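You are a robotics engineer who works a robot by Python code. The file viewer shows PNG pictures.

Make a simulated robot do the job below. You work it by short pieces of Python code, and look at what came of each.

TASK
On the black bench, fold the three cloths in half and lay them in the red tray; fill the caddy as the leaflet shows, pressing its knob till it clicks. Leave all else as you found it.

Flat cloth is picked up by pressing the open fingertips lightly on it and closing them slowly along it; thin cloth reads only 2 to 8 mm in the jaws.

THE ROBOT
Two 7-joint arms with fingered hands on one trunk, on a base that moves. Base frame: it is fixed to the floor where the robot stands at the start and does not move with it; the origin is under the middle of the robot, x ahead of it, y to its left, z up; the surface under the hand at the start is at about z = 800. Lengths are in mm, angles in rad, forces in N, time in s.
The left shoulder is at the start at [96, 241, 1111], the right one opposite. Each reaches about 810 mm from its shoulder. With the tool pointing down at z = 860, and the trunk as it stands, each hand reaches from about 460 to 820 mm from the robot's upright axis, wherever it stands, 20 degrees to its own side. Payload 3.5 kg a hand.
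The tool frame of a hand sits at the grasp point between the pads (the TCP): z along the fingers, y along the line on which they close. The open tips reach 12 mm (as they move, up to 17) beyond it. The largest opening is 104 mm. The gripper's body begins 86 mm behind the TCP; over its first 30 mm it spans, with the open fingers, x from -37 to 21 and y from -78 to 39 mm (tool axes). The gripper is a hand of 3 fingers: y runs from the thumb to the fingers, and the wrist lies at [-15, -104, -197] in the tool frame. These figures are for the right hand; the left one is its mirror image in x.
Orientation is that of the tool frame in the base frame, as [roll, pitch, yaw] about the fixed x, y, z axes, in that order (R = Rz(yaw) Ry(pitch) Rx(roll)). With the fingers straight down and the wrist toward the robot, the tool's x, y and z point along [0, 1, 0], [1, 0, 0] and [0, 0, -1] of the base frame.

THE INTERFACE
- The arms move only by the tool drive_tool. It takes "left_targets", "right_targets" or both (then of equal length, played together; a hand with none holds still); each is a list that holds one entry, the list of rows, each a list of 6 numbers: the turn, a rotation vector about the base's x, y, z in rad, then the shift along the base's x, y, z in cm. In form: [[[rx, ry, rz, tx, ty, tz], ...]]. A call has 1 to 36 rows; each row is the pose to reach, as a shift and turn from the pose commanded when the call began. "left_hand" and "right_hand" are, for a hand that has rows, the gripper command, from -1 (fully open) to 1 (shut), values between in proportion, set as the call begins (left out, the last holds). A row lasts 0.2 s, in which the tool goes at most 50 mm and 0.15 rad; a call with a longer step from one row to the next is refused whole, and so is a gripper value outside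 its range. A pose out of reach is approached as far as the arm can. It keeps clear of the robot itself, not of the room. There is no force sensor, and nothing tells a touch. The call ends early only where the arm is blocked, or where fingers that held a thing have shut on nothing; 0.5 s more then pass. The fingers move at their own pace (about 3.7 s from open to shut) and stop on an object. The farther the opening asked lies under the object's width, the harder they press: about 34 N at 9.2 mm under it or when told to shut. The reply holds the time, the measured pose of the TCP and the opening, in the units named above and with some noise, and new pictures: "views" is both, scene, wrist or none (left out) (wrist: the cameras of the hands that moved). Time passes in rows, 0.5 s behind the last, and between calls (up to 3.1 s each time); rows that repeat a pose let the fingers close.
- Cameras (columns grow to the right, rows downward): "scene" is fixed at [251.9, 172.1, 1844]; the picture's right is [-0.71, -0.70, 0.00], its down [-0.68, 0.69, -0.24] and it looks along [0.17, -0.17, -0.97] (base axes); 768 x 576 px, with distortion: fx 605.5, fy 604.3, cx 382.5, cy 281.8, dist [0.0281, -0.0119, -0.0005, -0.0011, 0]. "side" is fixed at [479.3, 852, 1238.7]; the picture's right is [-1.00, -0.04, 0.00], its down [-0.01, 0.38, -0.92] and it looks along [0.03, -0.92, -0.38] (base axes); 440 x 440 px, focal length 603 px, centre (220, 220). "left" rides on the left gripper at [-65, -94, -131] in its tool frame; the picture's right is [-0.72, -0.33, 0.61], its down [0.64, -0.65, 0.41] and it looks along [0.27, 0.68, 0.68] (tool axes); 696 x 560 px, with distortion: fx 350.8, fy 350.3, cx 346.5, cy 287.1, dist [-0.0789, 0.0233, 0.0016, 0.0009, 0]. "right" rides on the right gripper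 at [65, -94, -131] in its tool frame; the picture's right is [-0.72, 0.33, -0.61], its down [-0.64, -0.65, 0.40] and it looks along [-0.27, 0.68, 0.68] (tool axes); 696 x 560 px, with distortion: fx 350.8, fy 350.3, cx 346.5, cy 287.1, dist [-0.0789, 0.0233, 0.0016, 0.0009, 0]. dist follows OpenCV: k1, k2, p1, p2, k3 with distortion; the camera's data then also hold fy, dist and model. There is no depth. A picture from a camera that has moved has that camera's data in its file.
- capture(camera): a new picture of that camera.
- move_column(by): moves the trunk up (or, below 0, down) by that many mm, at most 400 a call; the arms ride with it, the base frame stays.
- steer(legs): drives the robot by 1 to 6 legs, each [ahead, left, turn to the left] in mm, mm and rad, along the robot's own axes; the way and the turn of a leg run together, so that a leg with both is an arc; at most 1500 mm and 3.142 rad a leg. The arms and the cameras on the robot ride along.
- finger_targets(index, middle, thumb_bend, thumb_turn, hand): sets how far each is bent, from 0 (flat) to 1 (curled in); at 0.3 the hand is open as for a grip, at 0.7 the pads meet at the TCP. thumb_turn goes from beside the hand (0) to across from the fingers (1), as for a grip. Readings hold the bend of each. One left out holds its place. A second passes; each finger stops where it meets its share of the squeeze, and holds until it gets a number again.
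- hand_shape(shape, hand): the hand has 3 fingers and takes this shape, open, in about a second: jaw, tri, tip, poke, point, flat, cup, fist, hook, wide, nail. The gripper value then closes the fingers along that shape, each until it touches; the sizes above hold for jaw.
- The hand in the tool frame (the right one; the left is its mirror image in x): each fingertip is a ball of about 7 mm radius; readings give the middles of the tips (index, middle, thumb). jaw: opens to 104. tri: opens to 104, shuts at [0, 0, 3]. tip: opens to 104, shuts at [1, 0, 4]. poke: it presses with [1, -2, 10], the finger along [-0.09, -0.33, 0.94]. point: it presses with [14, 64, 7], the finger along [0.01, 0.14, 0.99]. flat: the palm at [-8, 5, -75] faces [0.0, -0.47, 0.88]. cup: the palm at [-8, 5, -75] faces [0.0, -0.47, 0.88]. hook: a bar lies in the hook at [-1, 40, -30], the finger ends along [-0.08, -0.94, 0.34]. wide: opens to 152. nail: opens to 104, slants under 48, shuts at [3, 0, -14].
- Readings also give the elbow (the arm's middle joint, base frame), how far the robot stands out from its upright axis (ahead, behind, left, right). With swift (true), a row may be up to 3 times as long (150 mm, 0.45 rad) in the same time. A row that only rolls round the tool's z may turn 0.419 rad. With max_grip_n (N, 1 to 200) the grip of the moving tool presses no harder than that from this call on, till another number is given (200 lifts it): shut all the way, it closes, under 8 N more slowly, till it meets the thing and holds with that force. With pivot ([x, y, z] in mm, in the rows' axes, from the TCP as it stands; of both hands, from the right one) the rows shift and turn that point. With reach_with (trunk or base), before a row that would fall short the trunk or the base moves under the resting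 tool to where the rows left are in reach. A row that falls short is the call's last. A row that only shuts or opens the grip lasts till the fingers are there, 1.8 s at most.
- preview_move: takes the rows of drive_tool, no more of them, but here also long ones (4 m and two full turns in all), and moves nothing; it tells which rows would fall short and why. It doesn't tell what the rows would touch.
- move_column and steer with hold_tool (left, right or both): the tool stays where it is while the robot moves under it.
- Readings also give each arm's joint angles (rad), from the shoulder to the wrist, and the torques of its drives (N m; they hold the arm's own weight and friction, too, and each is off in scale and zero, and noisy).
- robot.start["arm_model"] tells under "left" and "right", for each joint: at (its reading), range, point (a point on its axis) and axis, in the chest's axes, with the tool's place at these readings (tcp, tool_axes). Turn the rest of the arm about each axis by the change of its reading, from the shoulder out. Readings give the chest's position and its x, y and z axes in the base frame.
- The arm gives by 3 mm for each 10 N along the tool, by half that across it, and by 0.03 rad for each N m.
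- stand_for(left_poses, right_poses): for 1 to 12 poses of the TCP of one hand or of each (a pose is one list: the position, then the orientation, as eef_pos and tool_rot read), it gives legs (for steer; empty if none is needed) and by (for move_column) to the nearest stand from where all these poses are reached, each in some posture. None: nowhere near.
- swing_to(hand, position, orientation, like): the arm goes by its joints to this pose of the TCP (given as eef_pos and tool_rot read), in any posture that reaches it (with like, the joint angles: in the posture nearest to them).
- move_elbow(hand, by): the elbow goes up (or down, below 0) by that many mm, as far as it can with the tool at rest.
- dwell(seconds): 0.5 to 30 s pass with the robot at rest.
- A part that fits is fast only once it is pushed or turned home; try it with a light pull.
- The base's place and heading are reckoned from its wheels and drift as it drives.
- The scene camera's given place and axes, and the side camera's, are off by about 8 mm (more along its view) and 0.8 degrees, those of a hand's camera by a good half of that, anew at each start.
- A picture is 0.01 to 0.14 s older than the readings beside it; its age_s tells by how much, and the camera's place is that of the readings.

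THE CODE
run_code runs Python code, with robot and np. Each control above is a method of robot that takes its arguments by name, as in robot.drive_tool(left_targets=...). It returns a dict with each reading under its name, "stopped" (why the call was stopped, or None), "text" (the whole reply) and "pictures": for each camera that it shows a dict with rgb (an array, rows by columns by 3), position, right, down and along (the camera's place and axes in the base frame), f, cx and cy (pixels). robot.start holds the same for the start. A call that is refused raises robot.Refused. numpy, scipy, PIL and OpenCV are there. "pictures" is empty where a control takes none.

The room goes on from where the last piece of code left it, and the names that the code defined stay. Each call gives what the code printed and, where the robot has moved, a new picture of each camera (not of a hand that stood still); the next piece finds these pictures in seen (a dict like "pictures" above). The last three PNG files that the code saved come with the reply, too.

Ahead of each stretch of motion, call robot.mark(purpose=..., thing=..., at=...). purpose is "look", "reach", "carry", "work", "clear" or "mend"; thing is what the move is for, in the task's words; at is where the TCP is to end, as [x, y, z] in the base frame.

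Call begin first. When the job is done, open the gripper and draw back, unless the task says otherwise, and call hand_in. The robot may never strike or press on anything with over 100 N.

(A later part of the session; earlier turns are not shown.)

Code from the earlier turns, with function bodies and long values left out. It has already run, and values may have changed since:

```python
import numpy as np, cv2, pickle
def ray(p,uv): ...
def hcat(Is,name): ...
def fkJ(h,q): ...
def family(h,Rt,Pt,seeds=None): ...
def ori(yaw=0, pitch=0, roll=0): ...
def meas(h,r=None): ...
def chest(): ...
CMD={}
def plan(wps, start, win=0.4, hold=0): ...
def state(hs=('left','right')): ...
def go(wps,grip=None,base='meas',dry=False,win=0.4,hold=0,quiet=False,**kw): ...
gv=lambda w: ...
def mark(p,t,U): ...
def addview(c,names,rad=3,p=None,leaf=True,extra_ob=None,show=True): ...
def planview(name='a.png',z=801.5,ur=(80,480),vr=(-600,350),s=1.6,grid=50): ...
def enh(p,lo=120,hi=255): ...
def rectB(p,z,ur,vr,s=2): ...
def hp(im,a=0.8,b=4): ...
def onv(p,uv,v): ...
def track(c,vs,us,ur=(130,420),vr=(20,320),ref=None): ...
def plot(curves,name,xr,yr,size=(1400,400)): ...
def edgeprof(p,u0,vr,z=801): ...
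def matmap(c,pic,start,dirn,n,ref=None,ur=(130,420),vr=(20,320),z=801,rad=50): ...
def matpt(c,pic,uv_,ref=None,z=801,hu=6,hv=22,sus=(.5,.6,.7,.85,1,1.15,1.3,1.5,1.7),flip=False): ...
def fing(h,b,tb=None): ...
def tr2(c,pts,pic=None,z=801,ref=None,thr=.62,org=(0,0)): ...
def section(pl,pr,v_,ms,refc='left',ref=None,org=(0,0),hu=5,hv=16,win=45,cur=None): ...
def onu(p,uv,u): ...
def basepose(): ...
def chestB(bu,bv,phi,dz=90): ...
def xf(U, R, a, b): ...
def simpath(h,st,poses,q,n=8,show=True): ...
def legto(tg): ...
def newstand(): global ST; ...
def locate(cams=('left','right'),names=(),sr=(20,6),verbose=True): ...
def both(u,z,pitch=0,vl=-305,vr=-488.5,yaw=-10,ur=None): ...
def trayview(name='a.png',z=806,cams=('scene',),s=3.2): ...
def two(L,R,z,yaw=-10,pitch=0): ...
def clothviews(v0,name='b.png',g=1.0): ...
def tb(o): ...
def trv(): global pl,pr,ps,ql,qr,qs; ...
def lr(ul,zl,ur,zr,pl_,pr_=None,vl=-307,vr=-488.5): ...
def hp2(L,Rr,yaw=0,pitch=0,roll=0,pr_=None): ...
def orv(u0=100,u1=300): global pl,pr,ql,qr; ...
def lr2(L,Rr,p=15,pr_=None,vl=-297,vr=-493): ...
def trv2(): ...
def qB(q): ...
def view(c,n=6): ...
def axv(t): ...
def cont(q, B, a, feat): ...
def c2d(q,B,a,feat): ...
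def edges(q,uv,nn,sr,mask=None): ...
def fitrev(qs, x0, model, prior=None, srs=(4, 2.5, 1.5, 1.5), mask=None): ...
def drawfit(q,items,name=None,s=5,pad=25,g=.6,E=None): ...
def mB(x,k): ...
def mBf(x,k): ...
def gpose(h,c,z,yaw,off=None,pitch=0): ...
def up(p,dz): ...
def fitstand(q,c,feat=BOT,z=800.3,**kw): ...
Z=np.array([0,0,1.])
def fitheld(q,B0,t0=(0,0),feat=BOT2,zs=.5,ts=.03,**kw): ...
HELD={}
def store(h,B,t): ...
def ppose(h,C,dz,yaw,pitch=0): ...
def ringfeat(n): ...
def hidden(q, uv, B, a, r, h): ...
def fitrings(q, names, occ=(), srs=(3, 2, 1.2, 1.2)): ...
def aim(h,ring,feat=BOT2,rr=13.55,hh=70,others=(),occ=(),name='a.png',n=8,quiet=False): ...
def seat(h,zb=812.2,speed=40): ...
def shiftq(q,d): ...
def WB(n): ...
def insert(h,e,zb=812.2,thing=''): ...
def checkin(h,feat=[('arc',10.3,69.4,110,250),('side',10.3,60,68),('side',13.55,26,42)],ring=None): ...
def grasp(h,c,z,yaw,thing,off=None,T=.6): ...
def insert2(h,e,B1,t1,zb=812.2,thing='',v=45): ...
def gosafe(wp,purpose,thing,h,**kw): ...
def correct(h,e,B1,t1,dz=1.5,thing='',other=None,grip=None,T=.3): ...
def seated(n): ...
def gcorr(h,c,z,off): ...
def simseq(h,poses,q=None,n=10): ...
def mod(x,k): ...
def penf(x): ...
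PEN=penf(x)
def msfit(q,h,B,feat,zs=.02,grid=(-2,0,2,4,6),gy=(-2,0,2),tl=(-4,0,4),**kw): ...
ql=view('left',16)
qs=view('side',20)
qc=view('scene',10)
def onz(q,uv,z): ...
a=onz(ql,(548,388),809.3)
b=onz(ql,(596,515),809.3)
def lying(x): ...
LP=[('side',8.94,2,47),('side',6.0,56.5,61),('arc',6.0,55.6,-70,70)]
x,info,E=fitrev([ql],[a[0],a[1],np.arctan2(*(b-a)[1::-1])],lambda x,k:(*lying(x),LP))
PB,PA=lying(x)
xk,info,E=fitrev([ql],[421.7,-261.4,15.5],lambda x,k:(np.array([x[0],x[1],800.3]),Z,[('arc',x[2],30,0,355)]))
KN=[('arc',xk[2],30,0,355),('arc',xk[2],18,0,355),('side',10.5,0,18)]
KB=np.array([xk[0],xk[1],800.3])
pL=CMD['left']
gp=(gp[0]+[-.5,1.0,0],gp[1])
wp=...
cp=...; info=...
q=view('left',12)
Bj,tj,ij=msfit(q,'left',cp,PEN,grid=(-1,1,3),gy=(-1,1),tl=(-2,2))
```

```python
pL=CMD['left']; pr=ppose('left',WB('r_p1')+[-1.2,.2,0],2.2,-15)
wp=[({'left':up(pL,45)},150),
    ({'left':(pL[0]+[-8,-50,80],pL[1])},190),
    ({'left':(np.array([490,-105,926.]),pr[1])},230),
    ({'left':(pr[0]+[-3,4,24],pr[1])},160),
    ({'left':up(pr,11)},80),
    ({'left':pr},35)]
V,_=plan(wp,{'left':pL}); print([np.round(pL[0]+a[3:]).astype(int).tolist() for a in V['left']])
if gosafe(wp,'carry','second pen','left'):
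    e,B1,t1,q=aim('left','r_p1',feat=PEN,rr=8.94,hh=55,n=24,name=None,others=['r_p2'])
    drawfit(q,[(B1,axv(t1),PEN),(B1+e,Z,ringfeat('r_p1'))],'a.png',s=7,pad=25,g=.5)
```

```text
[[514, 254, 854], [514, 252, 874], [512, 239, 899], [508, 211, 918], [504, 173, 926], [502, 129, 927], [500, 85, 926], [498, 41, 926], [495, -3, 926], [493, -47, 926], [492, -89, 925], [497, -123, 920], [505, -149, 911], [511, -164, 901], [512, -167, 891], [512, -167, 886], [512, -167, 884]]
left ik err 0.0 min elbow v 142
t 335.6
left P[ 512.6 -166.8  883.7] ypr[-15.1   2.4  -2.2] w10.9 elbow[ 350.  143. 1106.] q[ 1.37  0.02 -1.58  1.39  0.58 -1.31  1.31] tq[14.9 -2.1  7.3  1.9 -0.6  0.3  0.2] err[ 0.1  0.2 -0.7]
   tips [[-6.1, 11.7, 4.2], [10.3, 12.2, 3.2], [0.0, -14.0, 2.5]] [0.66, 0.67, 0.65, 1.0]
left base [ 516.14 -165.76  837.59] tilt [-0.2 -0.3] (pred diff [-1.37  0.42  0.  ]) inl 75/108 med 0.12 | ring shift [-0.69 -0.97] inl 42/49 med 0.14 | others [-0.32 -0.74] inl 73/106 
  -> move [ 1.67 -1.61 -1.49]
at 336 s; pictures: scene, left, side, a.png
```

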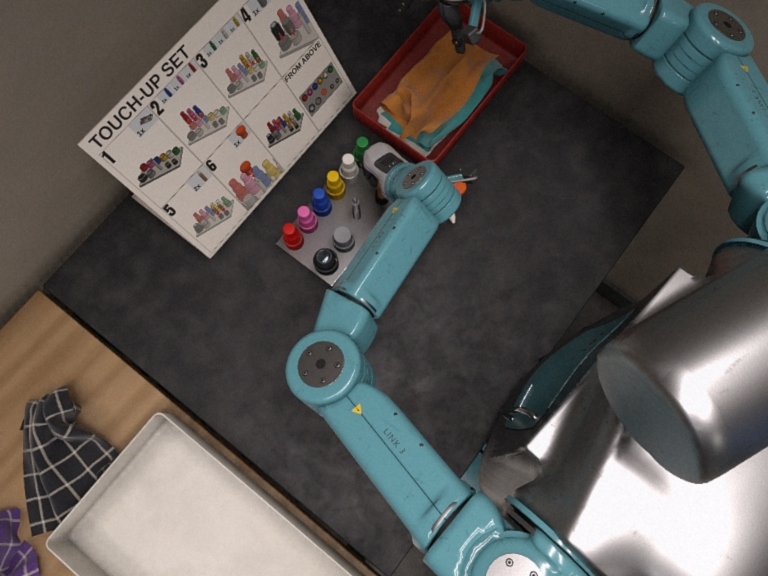

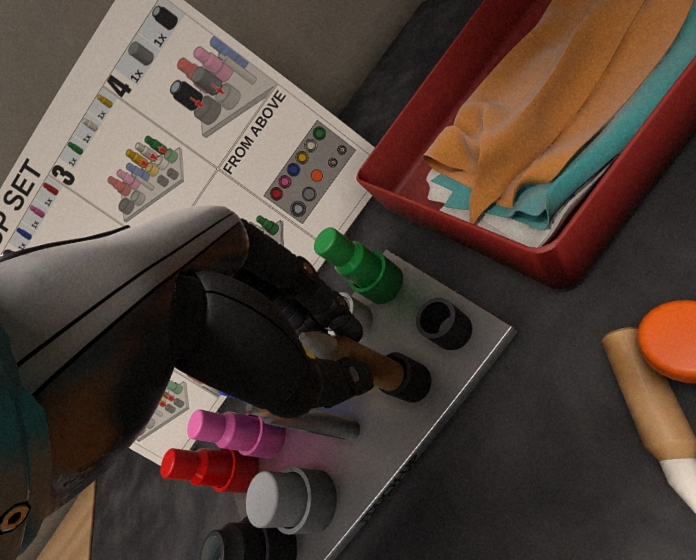

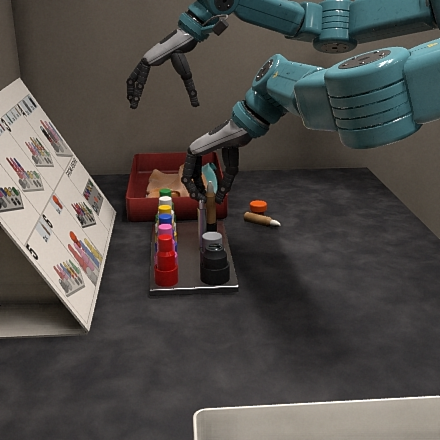

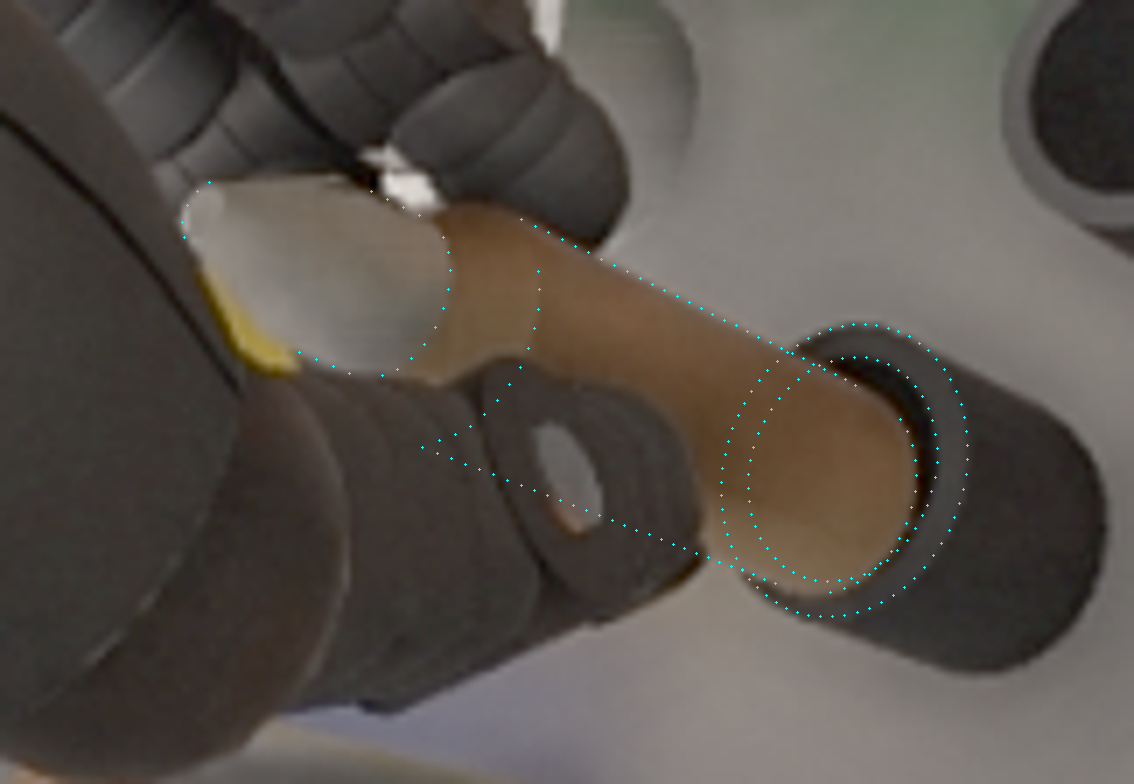

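```python
correct('left',e,B1,t1*0,1.3,'second pen')
e,B1,t1,q=aim('left','r_p1',feat=PEN,rr=8.94,hh=55,n=24,name=None,others=['r_p2'])
qs=view('side',30)
hcat([drawfit(q,[(B1,axv(t1),PEN),(B1+e,Z,ringfeat('r_p1'))],None,s=7,pad=15,g=.5),drawfit(qs,[(B1,axv(t1),PEN),(B1+e,Z,ringfeat('r_p1'))],None,s=12,pad=8,g=.5)],'a.png')
```

```text
left base in tool [ 0.1  1.2 46.2] axis [2.2 2.4] grip pt [1.9 3.1 0.1]
t 336.5
left P[ 513.8 -167.6  883.7] ypr[-15.1   2.4  -2.2] w12.8 elbow[ 350.  142. 1107.] q[ 1.37  0.02 -1.58  1.38  0.58 -1.31  1.3 ] tq[15.  -3.   7.4  1.5 -0.5  0.3  0.1] err[-0.4  1.  -0.5]
   tips [[-6.1, 11.7, 4.2], [9.8, 11.6, 3.5], [0.4, -12.5, 1.8]] [0.67, 0.67, 0.65, 1.0]
left base [ 517.62 -167.52  837.59] tilt [0.  1.3] (pred diff [ 0.35 -0.95  0.  ]) inl 72/108 med 0.13 | ring shift [-1.1  -0.42] inl 42/47 med 0.19 | others [-0.41 -0.61] inl 75/109 
  -> move [-0.21  0.7  -1.49]
at 336 s; pictures: scene, side, a.png
```

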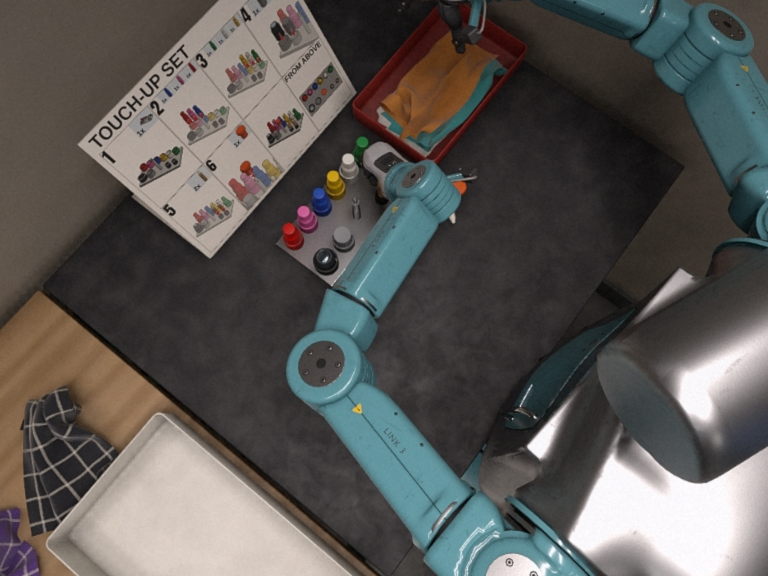

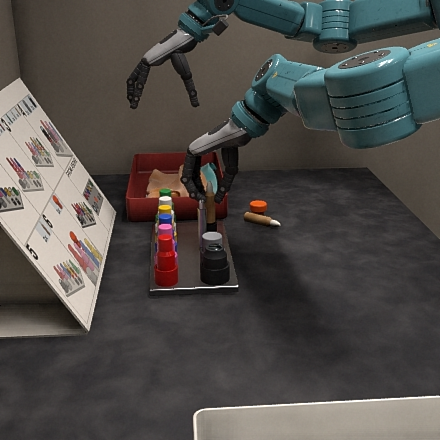

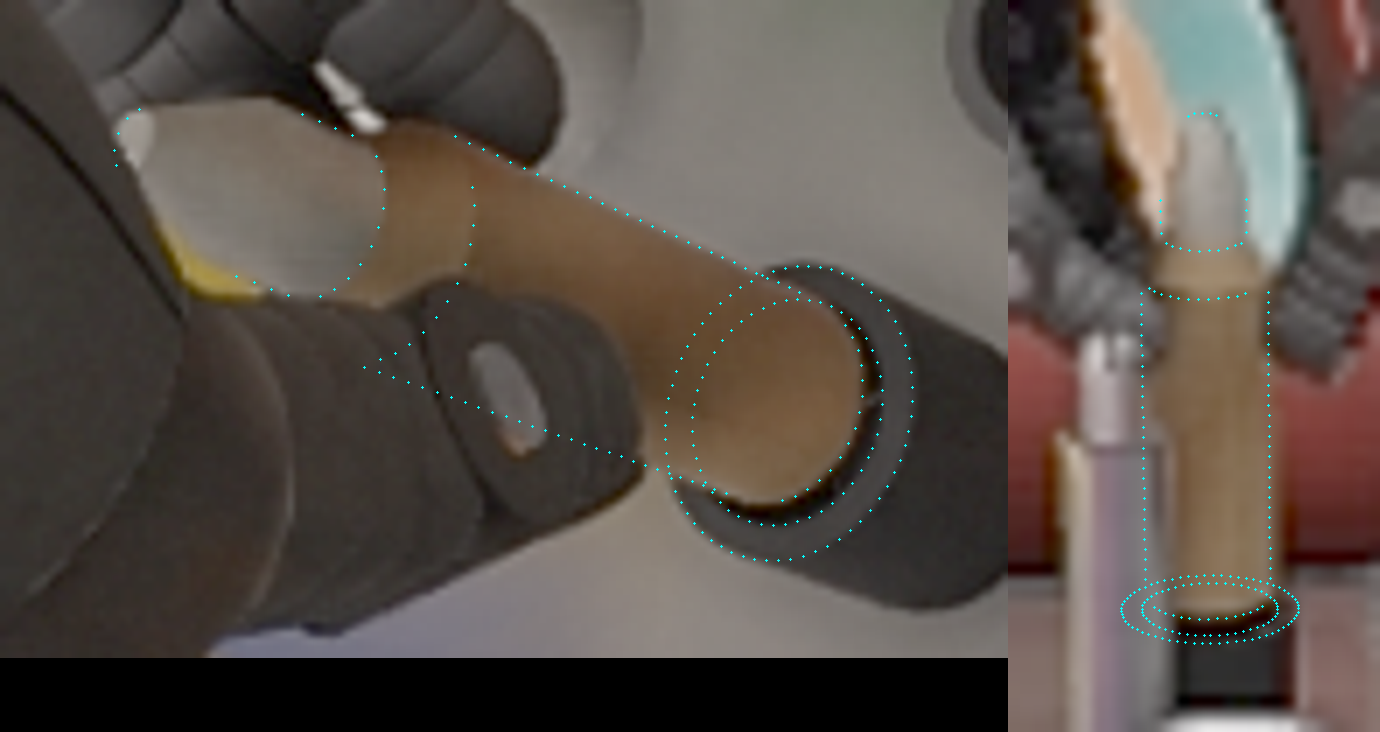

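```python
def rf2(x): return [('arc',x[2],0,0,355),('arc',x[3],0,0,355),('side',x[3],-22,-2),('arc',x[3],x[4],-65,65)]
x,info,E=fitrev([q],[0,0,9.75,12.7,-24],lambda x,k:(WB('r_p2')+[x[0],x[1],0],Z,rf2(x))); print('r_p2',x,info); RP=rf2(x)
def fitpring(q,name,occ,feat=None):
    feat=feat or RP
    def msk(q,uv,nn):
        m=np.ones(len(uv),bool)
        for B,a,r_,h in occ: m&=~hidden(q,uv,B,a,r_,h)
        return m
    x,info,E=fitrev([q],[-.5,-.5],lambda x,k:(WB(name)+[x[0],x[1],0],Z,feat),mask=msk,srs=(3,2,1.2,1.2)); return WB(name)+[x[0],x[1],0],info
C,info=fitpring(q,'r_p1',[(B1,axv(t1),10.2,55)]); print(C,C-WB('r_p1'),info,'move',C-B1)
hcat([drawfit(q,[(B1,axv(t1),PEN[:2]),(C,Z,RP)],None,s=8,pad=8,g=.5),drawfit(q,[(WB('r_p2')+[x[0],x[1],0],Z,RP)],None,s=8,pad=8,g=.5)],'a.png')
Bz,tz,iz=fitheld(q,B1,t1,feat=PEN,zs=5,ts=.2); print('free z',Bz,np.degrees(tz),iz)
```

```text
r_p2 [ -0.59  -0.64   9.88  12.78 -24.13] {'n': 161, 'N': 165, 'inl': 152, 'med': 0.21, 'sd': array([0.04, 0.03, 0.06, 0.  , 0.01])}
[ 517.6  -166.89  836.1 ] [-0.9  -0.49  0.  ] {'n': 95, 'N': 165, 'inl': 93, 'med': 0.17, 'sd': array([0.04, 0.04])} move [-0.02  0.64 -1.49]
free z [ 517.11 -167.68  838.41] [-0.3   1.18] {'n': 83, 'N': 108, 'inl': 70, 'med': 0.14, 'sd': array([0.37, 0.13, 0.59, 0.  , 0.  ])}
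at 336 s; pictures: a.png
```

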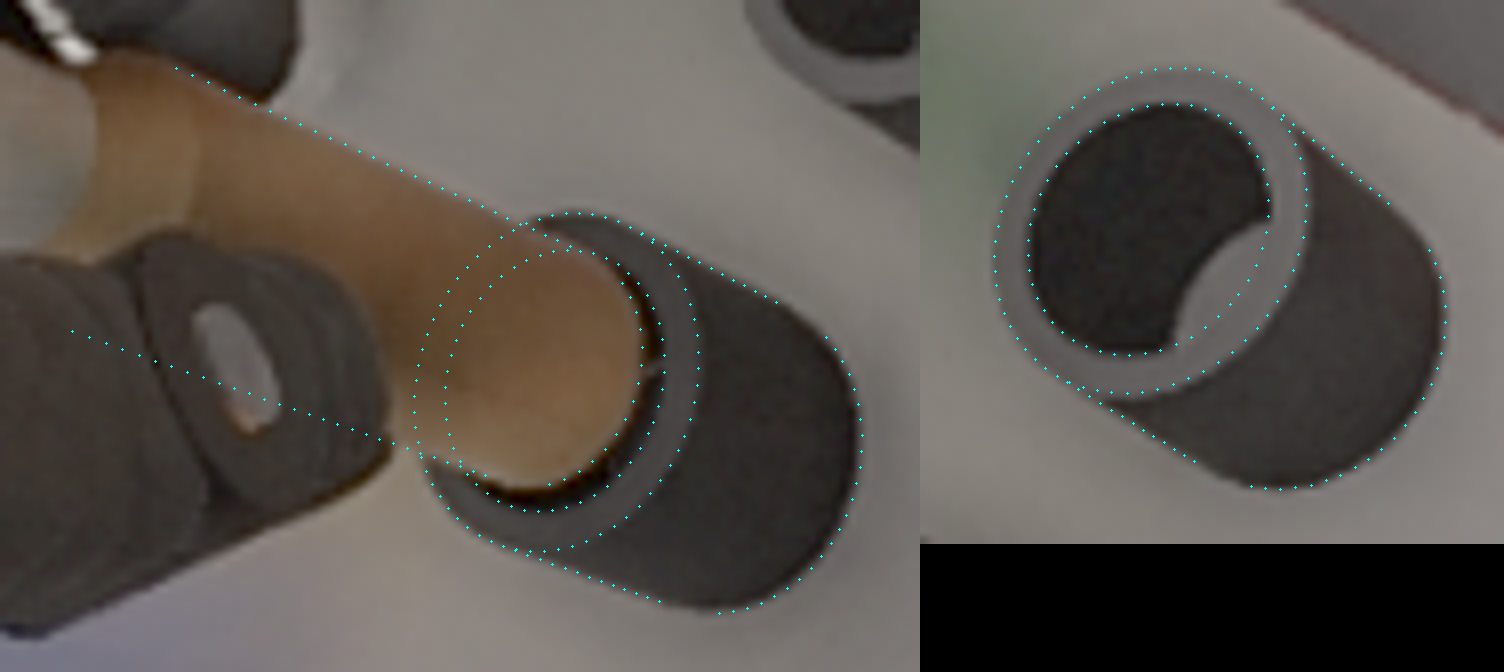

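```python
store('left',B1,t1)
def aimp(h,ring,n=20,name='a.png'):
    q=view(h,n); P,R=meas(h); B=P+R@HELD[h][0]; a=R@HELD[h][1]
    B1,t1,i1=fitheld(q,B,a[:2]/a[2],feat=PEN,zs=.02,ts=.1,srs=(3,2,1.2,1.2))
    C,i2=fitpring(q,ring,[(B1,axv(t1),10.2,55)]); e=C-B1
    print('base',np.round(B1,2),'tilt',np.round(np.degrees(t1),1),'pred diff',np.round(B1-B,2),i1['inl'],'ring',np.round(C-WB(ring),2),i2['inl'],'-> move',np.round(e,2))
    drawfit(q,[(B1,axv(t1),PEN),(C,Z,RP)],name,s=7,pad=12,g=.5)
    return e,B1,t1,q
P,R=CMD['left']; mark('carry','second pen',P+[0,1.1,-1])
go([({'left':(P+[0,1.1,-1.1],R)},8,.2)],base='cmd',win=.2)
e,B1,t1,q=aimp('left','r_p1')
```

```text
left base in tool [-0.7  1.8 46.2] axis [3.4 2.1] grip pt [2.1 3.5 0.1]
t 337.0
left P[ 514.5 -167.2  882.8] ypr[-15.1   2.4  -2.2] w12.8 elbow[ 350.  142. 1106.] q[ 1.37  0.02 -1.58  1.38  0.58 -1.3   1.3 ] tq[14.8 -2.3  7.1  1.4 -0.6  0.3  0.2] err[ 0.3  0.3 -0.3]
   tips [[-6.1, 11.7, 4.2], [9.8, 11.6, 3.5], [0.4, -12.5, 1.8]] [0.67, 0.67, 0.65, 1.0]
base [ 518.46 -167.24  836.69] tilt [-0.   1.3] pred diff [ 0.11 -0.04  0.  ] 71 ring [-0.89 -0.51  0.  ] 98 -> move [-0.85  0.33 -0.59]
at 337 s; pictures: scene, side, a.png
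```

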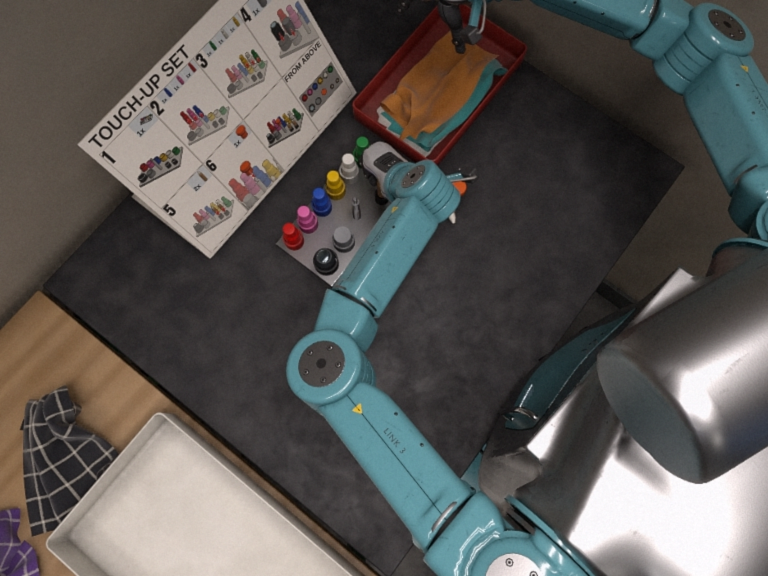

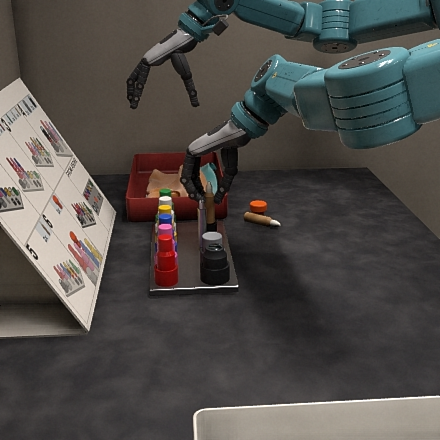

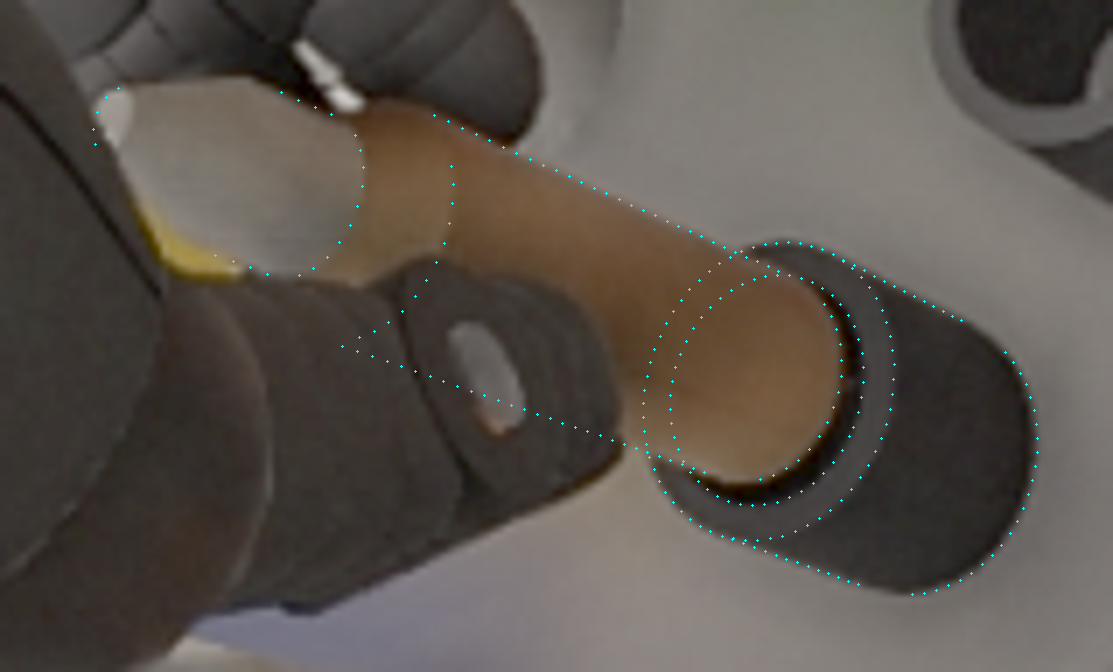

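```python
store('left',B1,t1)
P,R=CMD['left']; mark('carry','second pen',P+[-.8,.6,-5])
go([({'left':(P+[-.8,.6,-.1],R)},6,.2),({'left':(P+[-.8,.6,-5],R)},10)],base='cmd',win=.2)
q=view('left',12); P,R=meas('left'); B=P+R@HELD['left'][0]; a=R@HELD['left'][1]
F=[('side',8.94,10,47)]+PEN[2:]
B2,t2,i2=fitheld(q,B,a[:2]/a[2],feat=F,zs=.02,ts=.1); print(B,B2,np.degrees(t2),i2)
drawfit(q,[(B,a,PEN),(WB('r_p1')+[-.9,-.5,0],Z,RP)],'a.png',s=7,pad=12,g=.5)
```

```text
left base in tool [-0.7  1.9 46.2] axis [3.4 2. ] grip pt [2.  3.6 0.1]
t 338.3
left P[ 513.2 -166.   877.9] ypr[-15.1   2.4  -2.2] w12.8 elbow[ 349.  143. 1103.] q[ 1.36  0.02 -1.58  1.38  0.57 -1.3   1.31] tq[14.6 -2.9  7.   2.1 -0.6  0.3  0.2] err[-0.1  0.9 -0.2]
   tips [[-6.1, 11.7, 4.2], [9.8, 11.6, 3.5], [0.4, -12.5, 1.8]] [0.67, 0.67, 0.65, 1.0]
[ 517.18 -166.01  831.79] [ 516.45 -166.68  831.79] [0.94 2.1 ] {'n': 58, 'N': 83, 'inl': 54, 'med': 0.17, 'sd': array([0.95, 0.36, 0.02, 0.02, 0.01])}
at 338 s; pictures: scene, left, side, a.png
```

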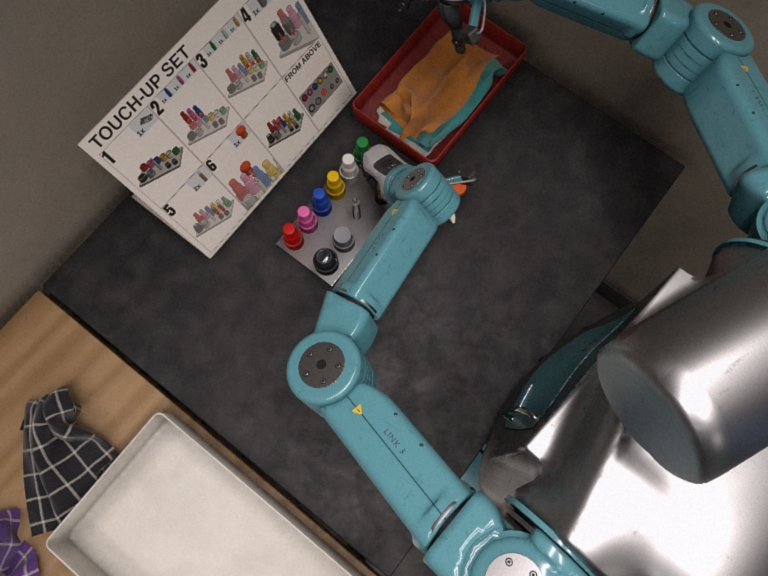

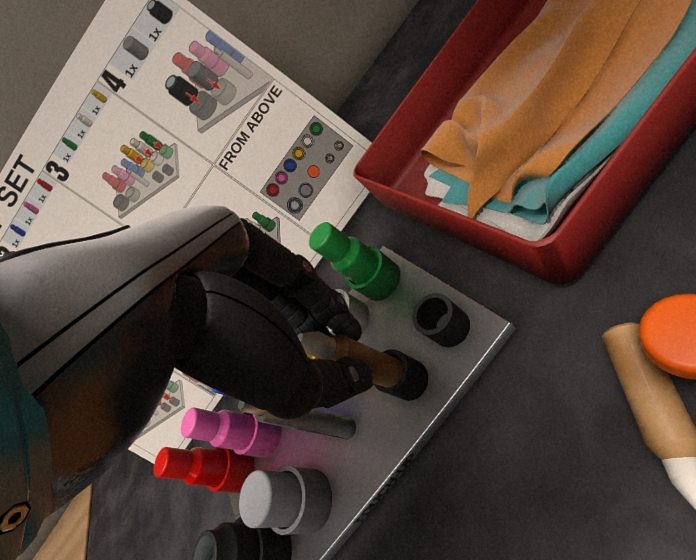

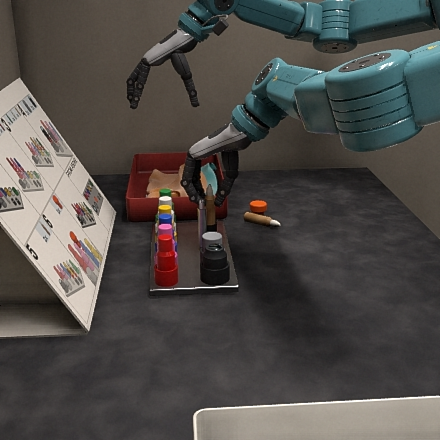

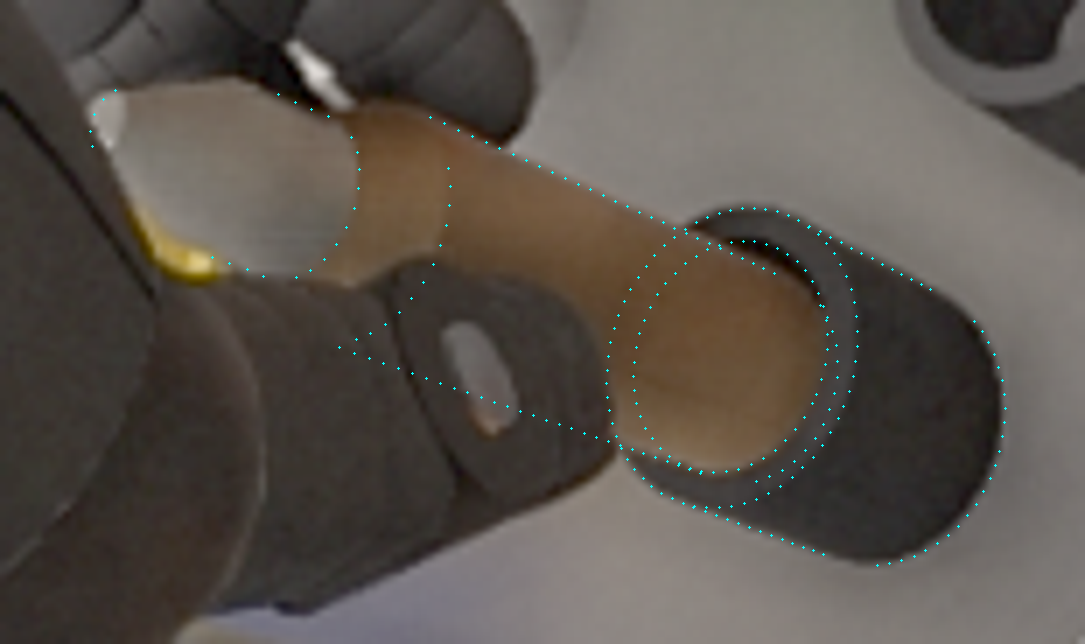

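```python
P,R=CMD['left']; Pm,Rm=meas('left'); dz=812.4-(Pm+Rm@HELD['left'][0])[2]
mark('carry','second pen',P+[0,-1.3,dz])
go([({'left':(P+[0.1,-1.4,dz],R)},35)],base='cmd',win=.2)
q=view('left',12); qs=view('side',30); qc=view('scene',16)
def kf(x): return [('arc',x[2],x[3],0,355)]
best=None
for z in (29,31):
  for r in (16,17):
    x,info,E=fitrev([ql,qs],[420,-262,r,z],lambda x,k:(np.array([x[0],x[1],800.3]),Z,kf(x) if k==0 else [('side',x[2],20,29),('arc',x[2]-1,x[3]+2,120,240)]),srs=(5,3,1.5,1.5)); print(x,info)
xk=x
KN=[('arc',xk[2],xk[3],0,355),('arc',xk[2],19,-90,90),('side',10.5,0,18),('arc',10.5,0,-90,90)]
KB=np.array([xk[0],xk[1],800.3])
hcat([drawfit(ql,[(KB,Z,KN)],None,s=4,pad=10),drawfit(qs,[(KB,Z,KN)],None,s=16,pad=6),drawfit(qc,[(KB,Z,KN)],None,s=10,pad=8)],'a.png')
```

```text
t 339.6
left P[ 513.6 -167.3  858.7] ypr[-15.1   2.4  -2.2] w10.9 elbow[ 345.  139. 1093.] q[ 1.33  0.01 -1.6   1.34  0.54 -1.26  1.31] tq[14.6 -2.9  6.9  2.2 -0.5  0.2  0.2] err[ 0.1  0.9 -0. ]
   tips [[-6.1, 11.7, 4.2], [11.3, 12.2, 2.8], [-0.8, -12.8, 3.4]] [0.66, 0.67, 0.66, 1.0]
[ 420.27 -263.06   15.91   30.16] {'n': 120, 'N': 120, 'inl': 104, 'med': 0.15, 'sd': array([0.03, 0.03, 0.02, 0.15])}
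[ 420.1  -262.08   16.85   29.8 ] {'n': 91, 'N': 126, 'inl': 60, 'med': 0.32, 'sd': array([0.08, 0.06, 0.06, 0.17])}
[ 420.27 -263.06   15.91   30.16] {'n': 120, 'N': 120, 'inl': 104, 'med': 0.15, 'sd': array([0.03, 0.03, 0.02, 0.15])}
[ 419.96 -261.94   16.85   30.51] {'n': 93, 'N': 126, 'inl': 62, 'med': 0.34, 'sd': array([0.09, 0.05, 0.06, 0.2 ])}
at 340 s; pictures: scene, left, side, a.png
```

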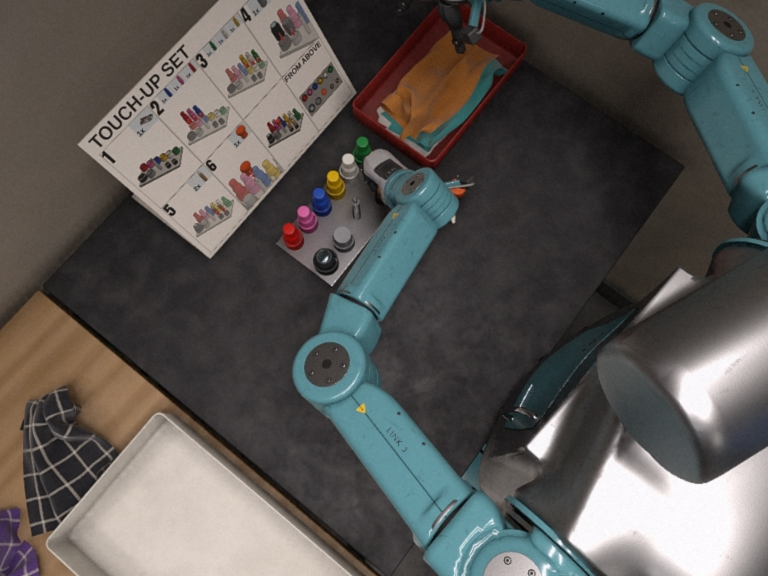

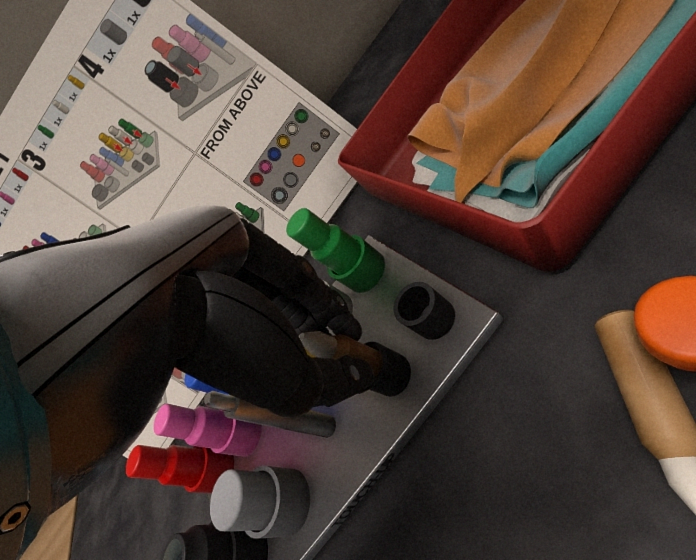

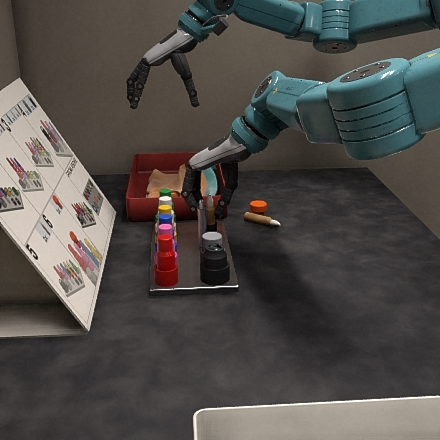

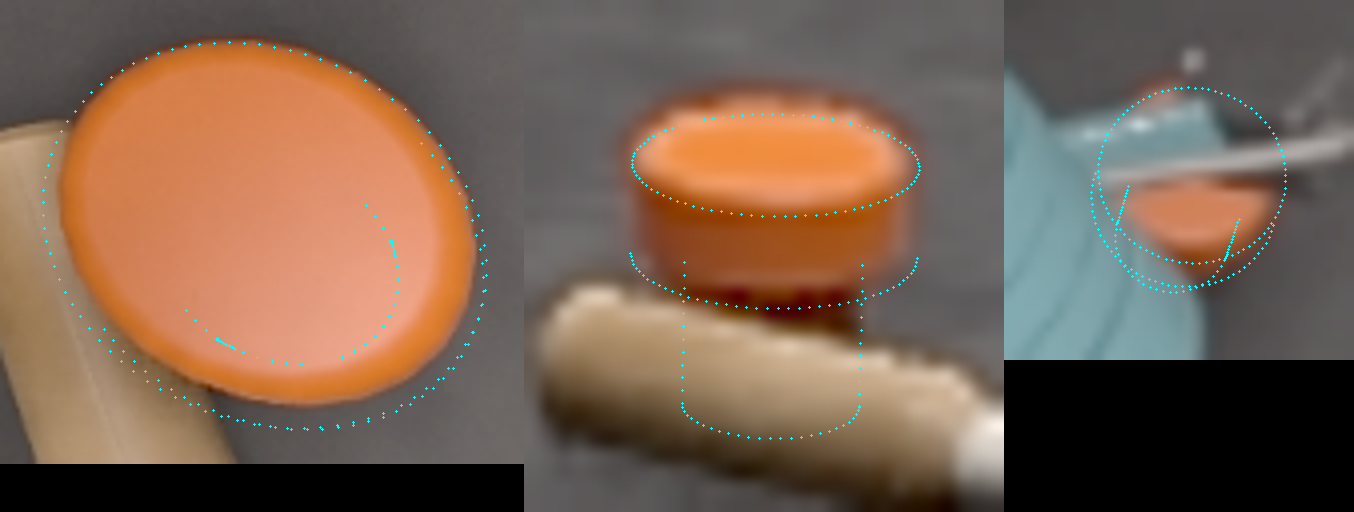

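```python
KB=np.array([420.3,-263.1,800.3])
for yaw in (-65,-55,-45):
    print('L knob',yaw); ql_=simseq('left',[up(CMD['left'],45),(KB+[0,0,70],ori(yaw)),(KB+[0,0,31],ori(yaw))])
def Rpick(th):
    s,c=np.sin(np.radians(th)),np.cos(np.radians(th))
    x=PA*s-Z*c; z=-PA*c-Z*s; return np.c_[x,np.cross(z,x),z]
def Rplace(th,psi):
    s,c=np.sin(np.radians(th)),np.cos(np.radians(th)); y=np.array([np.cos(np.radians(psi)),np.sin(np.radians(psi)),0]); l=np.cross(Z,y)
    x=l*c+Z*s; z=l*s-Z*c; return np.c_[x,y,z]
Rc,tc=chest(); print(tc, Rc@np.array([20,-240.5,0])+tc)
def fam(h,P,R,nm=''):
    F=family(h,Rc.T@R,Rc.T@(np.array(P,float)-tc))
    if not F: print(nm,'NONE'); return F
    print(nm,len(F))
    for q in F[::max(1,len(F)//6)]+F[-1:]:
        pts=fkJ(h,q)[2]@Rc.T+tc; print('    el',np.round(pts[3]),'wr',np.round(pts[5]),'q',np.round(q,2))
    return F
th=65; Pp=PB+40*PA+[0,0,4]
Fp=fam('right',Pp,Rpick(th),'pick')
for psi in (10,-10,-30): fam('right',[519,-210,866],Rplace(th,psi),'place %d'%psi)
print(robot.start['arm_model']['right']['range'])
```

```text
L knob -65
   [ 513. -168.  904.] elbow [ 353.  141. 1115.] wrist [ 407. -133. 1097.] min v 0 err 0.0 q [ 1.4   0.02 -1.55  1.4   0.61 -1.35  1.29]
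   [ 420. -263.  870.] elbow [ 343.  111. 1107.] wrist [ 390. -162. 1067.] min v 0 err 0.0 q [ 1.38 -0.09 -1.63  1.3   0.98 -0.87  0.49]
   [ 420. -263.  831.] elbow [ 334.  106. 1088.] wrist [ 390. -162. 1028.] min v 0 err 0.0 q [ 1.31 -0.11 -1.67  1.22  0.94 -0.79  0.46]
L knob -55
   [ 513. -168.  904.] elbow [ 353.  141. 1115.] wrist [ 407. -133. 1097.] min v 0 err 0.0 q [ 1.4   0.02 -1.55  1.4   0.61 -1.35  1.29]
   [ 420. -263.  870.] elbow [ 341.  107. 1103.] wrist [ 373. -169. 1067.] min v 0 err 0.0 q [ 1.36 -0.1  -1.63  1.34  0.82 -0.96  0.75]
   [ 420. -263.  831.] elbow [ 331.  102. 1084.] wrist [ 373. -169. 1028.] min v 0 err 0.0 q [ 1.29 -0.12 -1.67  1.26  0.77 -0.89  0.74]
L knob -45
   [ 513. -168.  904.] elbow [ 353.  141. 1115.] wrist [ 407. -133. 1097.] min v 0 err 0.0 q [ 1.4   0.02 -1.55  1.4   0.61 -1.35  1.29]
   [ 420. -263.  870.] elbow [ 336.   99. 1099.] wrist [ 357. -179. 1067.] min v 0 err 0.0 q [ 1.34 -0.13 -1.62  1.35  0.71 -1.07  0.96]
   [ 420. -263.  831.] elbow [ 327.   95. 1080.] wrist [ 357. -179. 1028.] min v 0 err 0.0 q [ 1.28 -0.14 -1.67  1.28  0.65 -1.    0.96]
[  26.29  -48.01 1205.8 ] [  25.01 -289.33 1203.24]
pick 40
    el [  38. -190.  917.] wr [ 293. -270.  998.] q [ 0.04 -0.34  0.07  2.1   0.12 -1.37 -1.34]
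    el [  34. -311.  901.] wr [ 293. -270.  998.] q [ 0.07  0.09 -0.21  2.1   0.24 -1.28 -0.86]
    el [  66. -420.  933.] wr [ 293. -270.  998.] q [ 0.23  0.48 -0.54  2.1   0.31 -1.16 -0.4 ]
    el [ 116. -486.  991.] wr [ 293. -270.  998.] q [ 0.53  0.75 -0.95  2.1   0.31 -1.04  0.01]
    el [ 164. -512. 1052.] wr [ 293. -270.  998.] q [ 0.91  0.86 -1.42  2.1   0.27 -0.95  0.36]
    el [ 209. -512. 1111.] wr [ 293. -270.  998.] q [ 1.31  0.84 -1.89  2.1   0.2  -0.88  0.71]
    el [ 255. -485. 1174.] wr [ 293. -270.  998.] q [ 1.66  0.68 -2.33  2.1   0.09 -0.84  1.12]
    el [ 277. -458. 1205.] wr [ 293. -270.  998.] q [ 1.79  0.56 -2.51  2.1   0.01 -0.83  1.36]
place 10 55
    el [ 324. -285. 1152.] wr [ 448. -410.  936.] q [ 1.61 -0.15  2.55  1.17 -0.95 -1.53 -1.27]
    el [ 296. -228. 1083.] wr [ 448. -410.  936.] q [ 1.3  -0.38  1.86  1.17 -0.34 -1.77 -0.95]
    el [ 249. -228. 1009.] wr [ 448. -410.  936.] q [ 0.93 -0.36  1.17  1.17  0.28 -1.78 -0.57]
    el [ 198. -287.  955.] wr [ 448. -410.  936.] q [ 0.65 -0.1   0.49  1.17  0.91 -1.55 -0.24]
    el [ 170. -385.  955.] wr [ 448. -410.  936.] q [ 0.58  0.29 -0.16  1.17  1.51 -1.15 -0.08]
    el [ 182. -459. 1008.] wr [ 448. -410.  936.] q [ 0.77  0.61 -0.83  1.17  2.15 -0.77 -0.2 ]
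    el [ 211. -484. 1064.] wr [ 448. -410.  936.] q [ 1.08  0.72 -1.46  1.17  2.86 -0.6  -0.57]
    el [ 211. -484. 1064.] wr [ 448. -410.  936.] q [ 1.08  0.72 -1.46  1.17  2.86 -0.6  -0.57]
place -10 35
    el [ 161. -506. 1042.] wr [ 384. -374.  936.] q [ 0.85  0.83 -1.25  1.55 -0.69  0.07  2.98]
    el [ 165. -508. 1047.] wr [ 384. -374.  936.] q [ 0.89  0.84 -1.31  1.55 -0.25  0.06  2.57]
    el [ 168. -509. 1052.] wr [ 384. -374.  936.] q [ 0.92  0.84 -1.35  1.55  0.18  0.05  2.16]
    el [ 172. -510. 1057.] wr [ 384. -374.  936.] q [ 0.96  0.85 -1.41  1.55  0.61  0.07  1.75]
    el [ 179. -512. 1067.] wr [ 384. -374.  936.] q [ 1.02  0.85 -1.51  1.55  1.05  0.1   1.36]
    el [ 199. -512. 1094.] wr [ 384. -374.  936.] q [ 1.21  0.84 -1.78  1.55  1.43  0.23  1.1 ]
    el [ 233. -499. 1135.] wr [ 384. -374.  936.] q [ 1.48  0.76 -2.2   1.54  1.66  0.45  1.08]
    el [ 264. -473. 1168.] wr [ 384. -374.  936.] q [ 1.65  0.62 -2.53  1.54  1.81  0.65  1.14]
place -30 35
    el [  89. -188.  925.] wr [ 336. -318.  936.] q [ 0.23 -0.4   0.39  1.77  0.64 -0.99  0.14]
    el [  63. -267.  903.] wr [ 336. -318.  936.] q [ 0.15 -0.09  0.09  1.77  0.68 -0.78  0.49]
    el [  59. -348.  908.] wr [ 336. -318.  936.] q [ 0.16  0.2  -0.18  1.77  0.6  -0.59  0.89]
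    el [  71. -408.  928.] wr [ 336. -318.  936.] q [ 0.24  0.42 -0.41  1.77  0.4  -0.47  1.33]
    el [  89. -448.  953.] wr [ 336. -318.  936.] q [ 0.34  0.58 -0.62  1.77  0.14 -0.41  1.78]
    el [ 110. -477.  981.] wr [ 336. -318.  936.] q [ 0.48  0.71 -0.85  1.77 -0.14 -0.41  2.23]
    el [ 135. -498. 1013.] wr [ 336. -318.  936.] q [ 0.67  0.8  -1.13  1.77 -0.38 -0.46  2.64]
    el [ 160. -508. 1042.] wr [ 336. -318.  936.] q [ 0.87  0.84 -1.41  1.77 -0.53 -0.53  2.94]
[[-1.15192, 2.96706], [-0.40143, 2.56563], [-2.56563, 2.56563], [0.03491, 2.51327], [-2.86234, 2.86234], [-2.00713, 2.00713], [-3.00197, 3.00197]]
at 340 s; pictures: none, as the robot has not moved
```

```python
pL=CMD['left']
gk=gpose('left',KB[:2],831.2,-55,off=(3.2,2.0,0))
wp=[({'left':pL},110,.45),
   ({'left':up(pL,44)},130),
   ({'left':(pL[0]+[-25,-22,48],ori(-25))},150),
   ({'left':up(gk,38)},150),
   ({'left':up(gk,16)},90),
   ({'left':gk},45)]
KNOB=[('side',15.9,21,29.5),('side',10.5,1.5,10),('arc',10.5,.5,-60,60),('arc',15.9,20.3,-70,50),('arc',15.2,31.6,110,250)]
if gosafe(wp,'reach','knob','left',grip={'left':gv(48)}):
    q=view('left',16); P,R=meas('left'); print('knob in tool (prior)',R.T@(KB-P))
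    drawfit(q,[(KB,Z,KNOB)],'b.png',s=7,pad=25)
```

```text
left ik err 0.0 min elbow v 103
t 344.1
left P[ 416.1 -262.6  831.4] ypr[-55.    0.   -0.1] w47.2 elbow[ 327.  105. 1073.] q[ 1.25 -0.11 -1.62  1.28  0.73 -0.93  0.72] tq[12.9 -3.4  6.6  2.4 -0.3  0.6  0.2] err[-0.4  0.7  0.2]
   tips [[-6.5, 31.1, 3.8], [11.2, 31.2, 4.2], [-0.2, -32.0, 3.6]] [0.51, 0.52, 0.52, 1.0]
knob in tool (prior) [ 3.09  2.82 31.11]
at 344 s; pictures: scene, left, side, b.png
```

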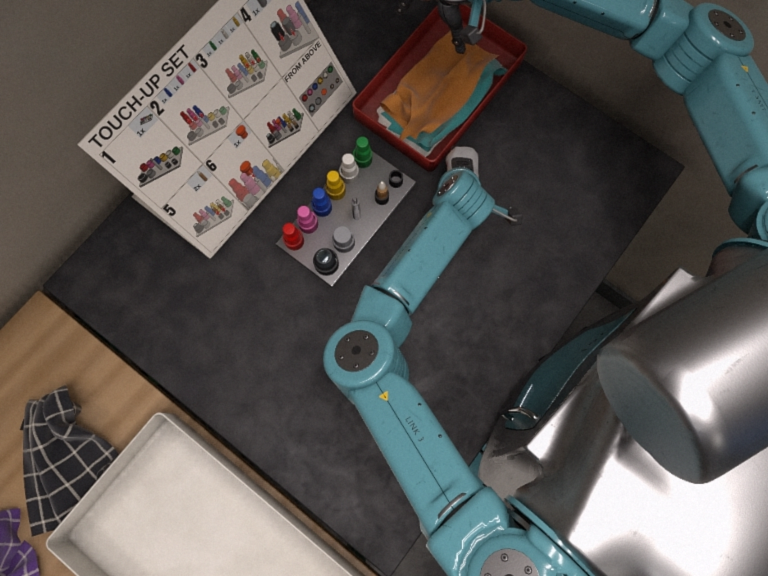

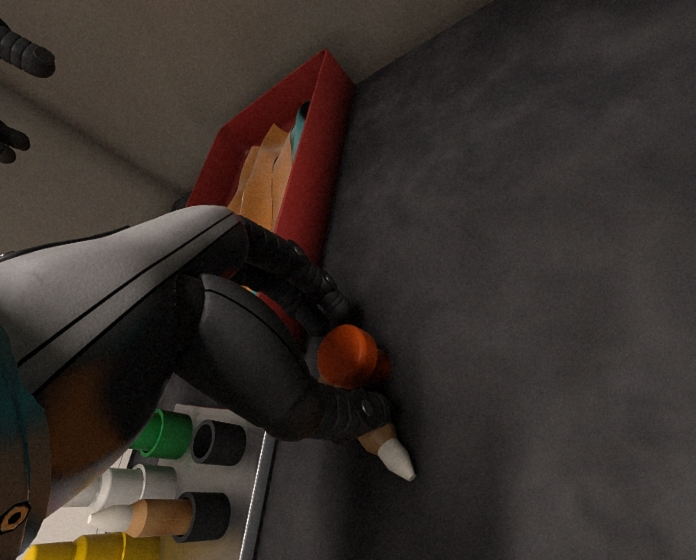

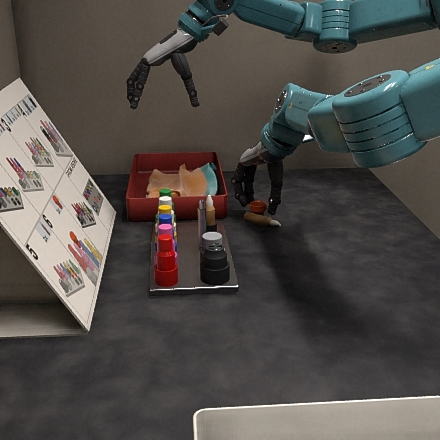

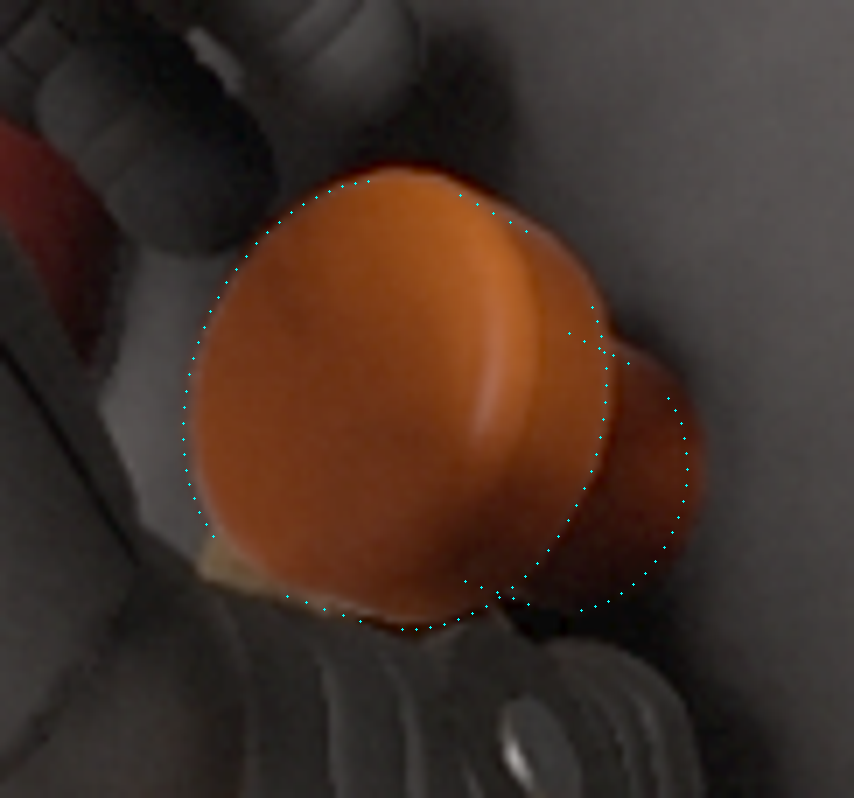

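```python
def knf(x): return [('side',x[2],22,29),('side',x[3],1.5,8),('arc',x[3],.5,-60,70),('arc',x[2],x[4],-70,70),('arc',15.0,x[5],100,260)]
best=None
for du,dv in [(0,0),(-.5,-1),(-1,-1),(0,-1.5)]:
    x,info,E=fitrev([q],[KB[0]+du,KB[1]+dv,15.9,11,20.3,31.6],lambda x,k:(np.array([x[0],x[1],800.3]),Z,knf(x)),srs=(3,2,1.2,1.2)); print(x,info)
    if best is None or info['inl']>best[0]: best=(info['inl'],x)
x=best[1]; KNOB=knf(x); KB=np.array([x[0],x[1],800.3])
drawfit(q,[(KB,Z,KNOB)],'a.png',s=7,pad=12); P,R=meas('left'); print(R.T@(KB-P))
```

```text
[ 420.29 -263.11   15.91   11.11   20.28   31.6 ] {'n': 58, 'N': 102, 'inl': 32, 'med': 0.44, 'sd': array([3.01, 0.92, 2.06, 0.82, 4.94, 2.93])}
[ 419.1  -263.3    15.9    11.01   21.36   32.49] {'n': 90, 'N': 102, 'inl': 80, 'med': 0.12, 'sd': array([0.19, 0.08, 0.07, 0.11, 0.27, 0.2 ])}
[ 419.57 -263.5    15.86   11.11   20.63   31.97] {'n': 87, 'N': 102, 'inl': 74, 'med': 0.15, 'sd': array([0.02, 0.04, 0.02, 0.  , 0.01, 0.01])}
[ 420.15 -263.87   15.72   11.2    19.54   31.36] {'n': 81, 'N': 102, 'inl': 65, 'med': 0.18, 'sd': array([0.79, 0.3 , 0.14, 0.18, 0.99, 0.78])}
[ 1.99  2.31 31.1 ]
at 344 s; pictures: a.png
```

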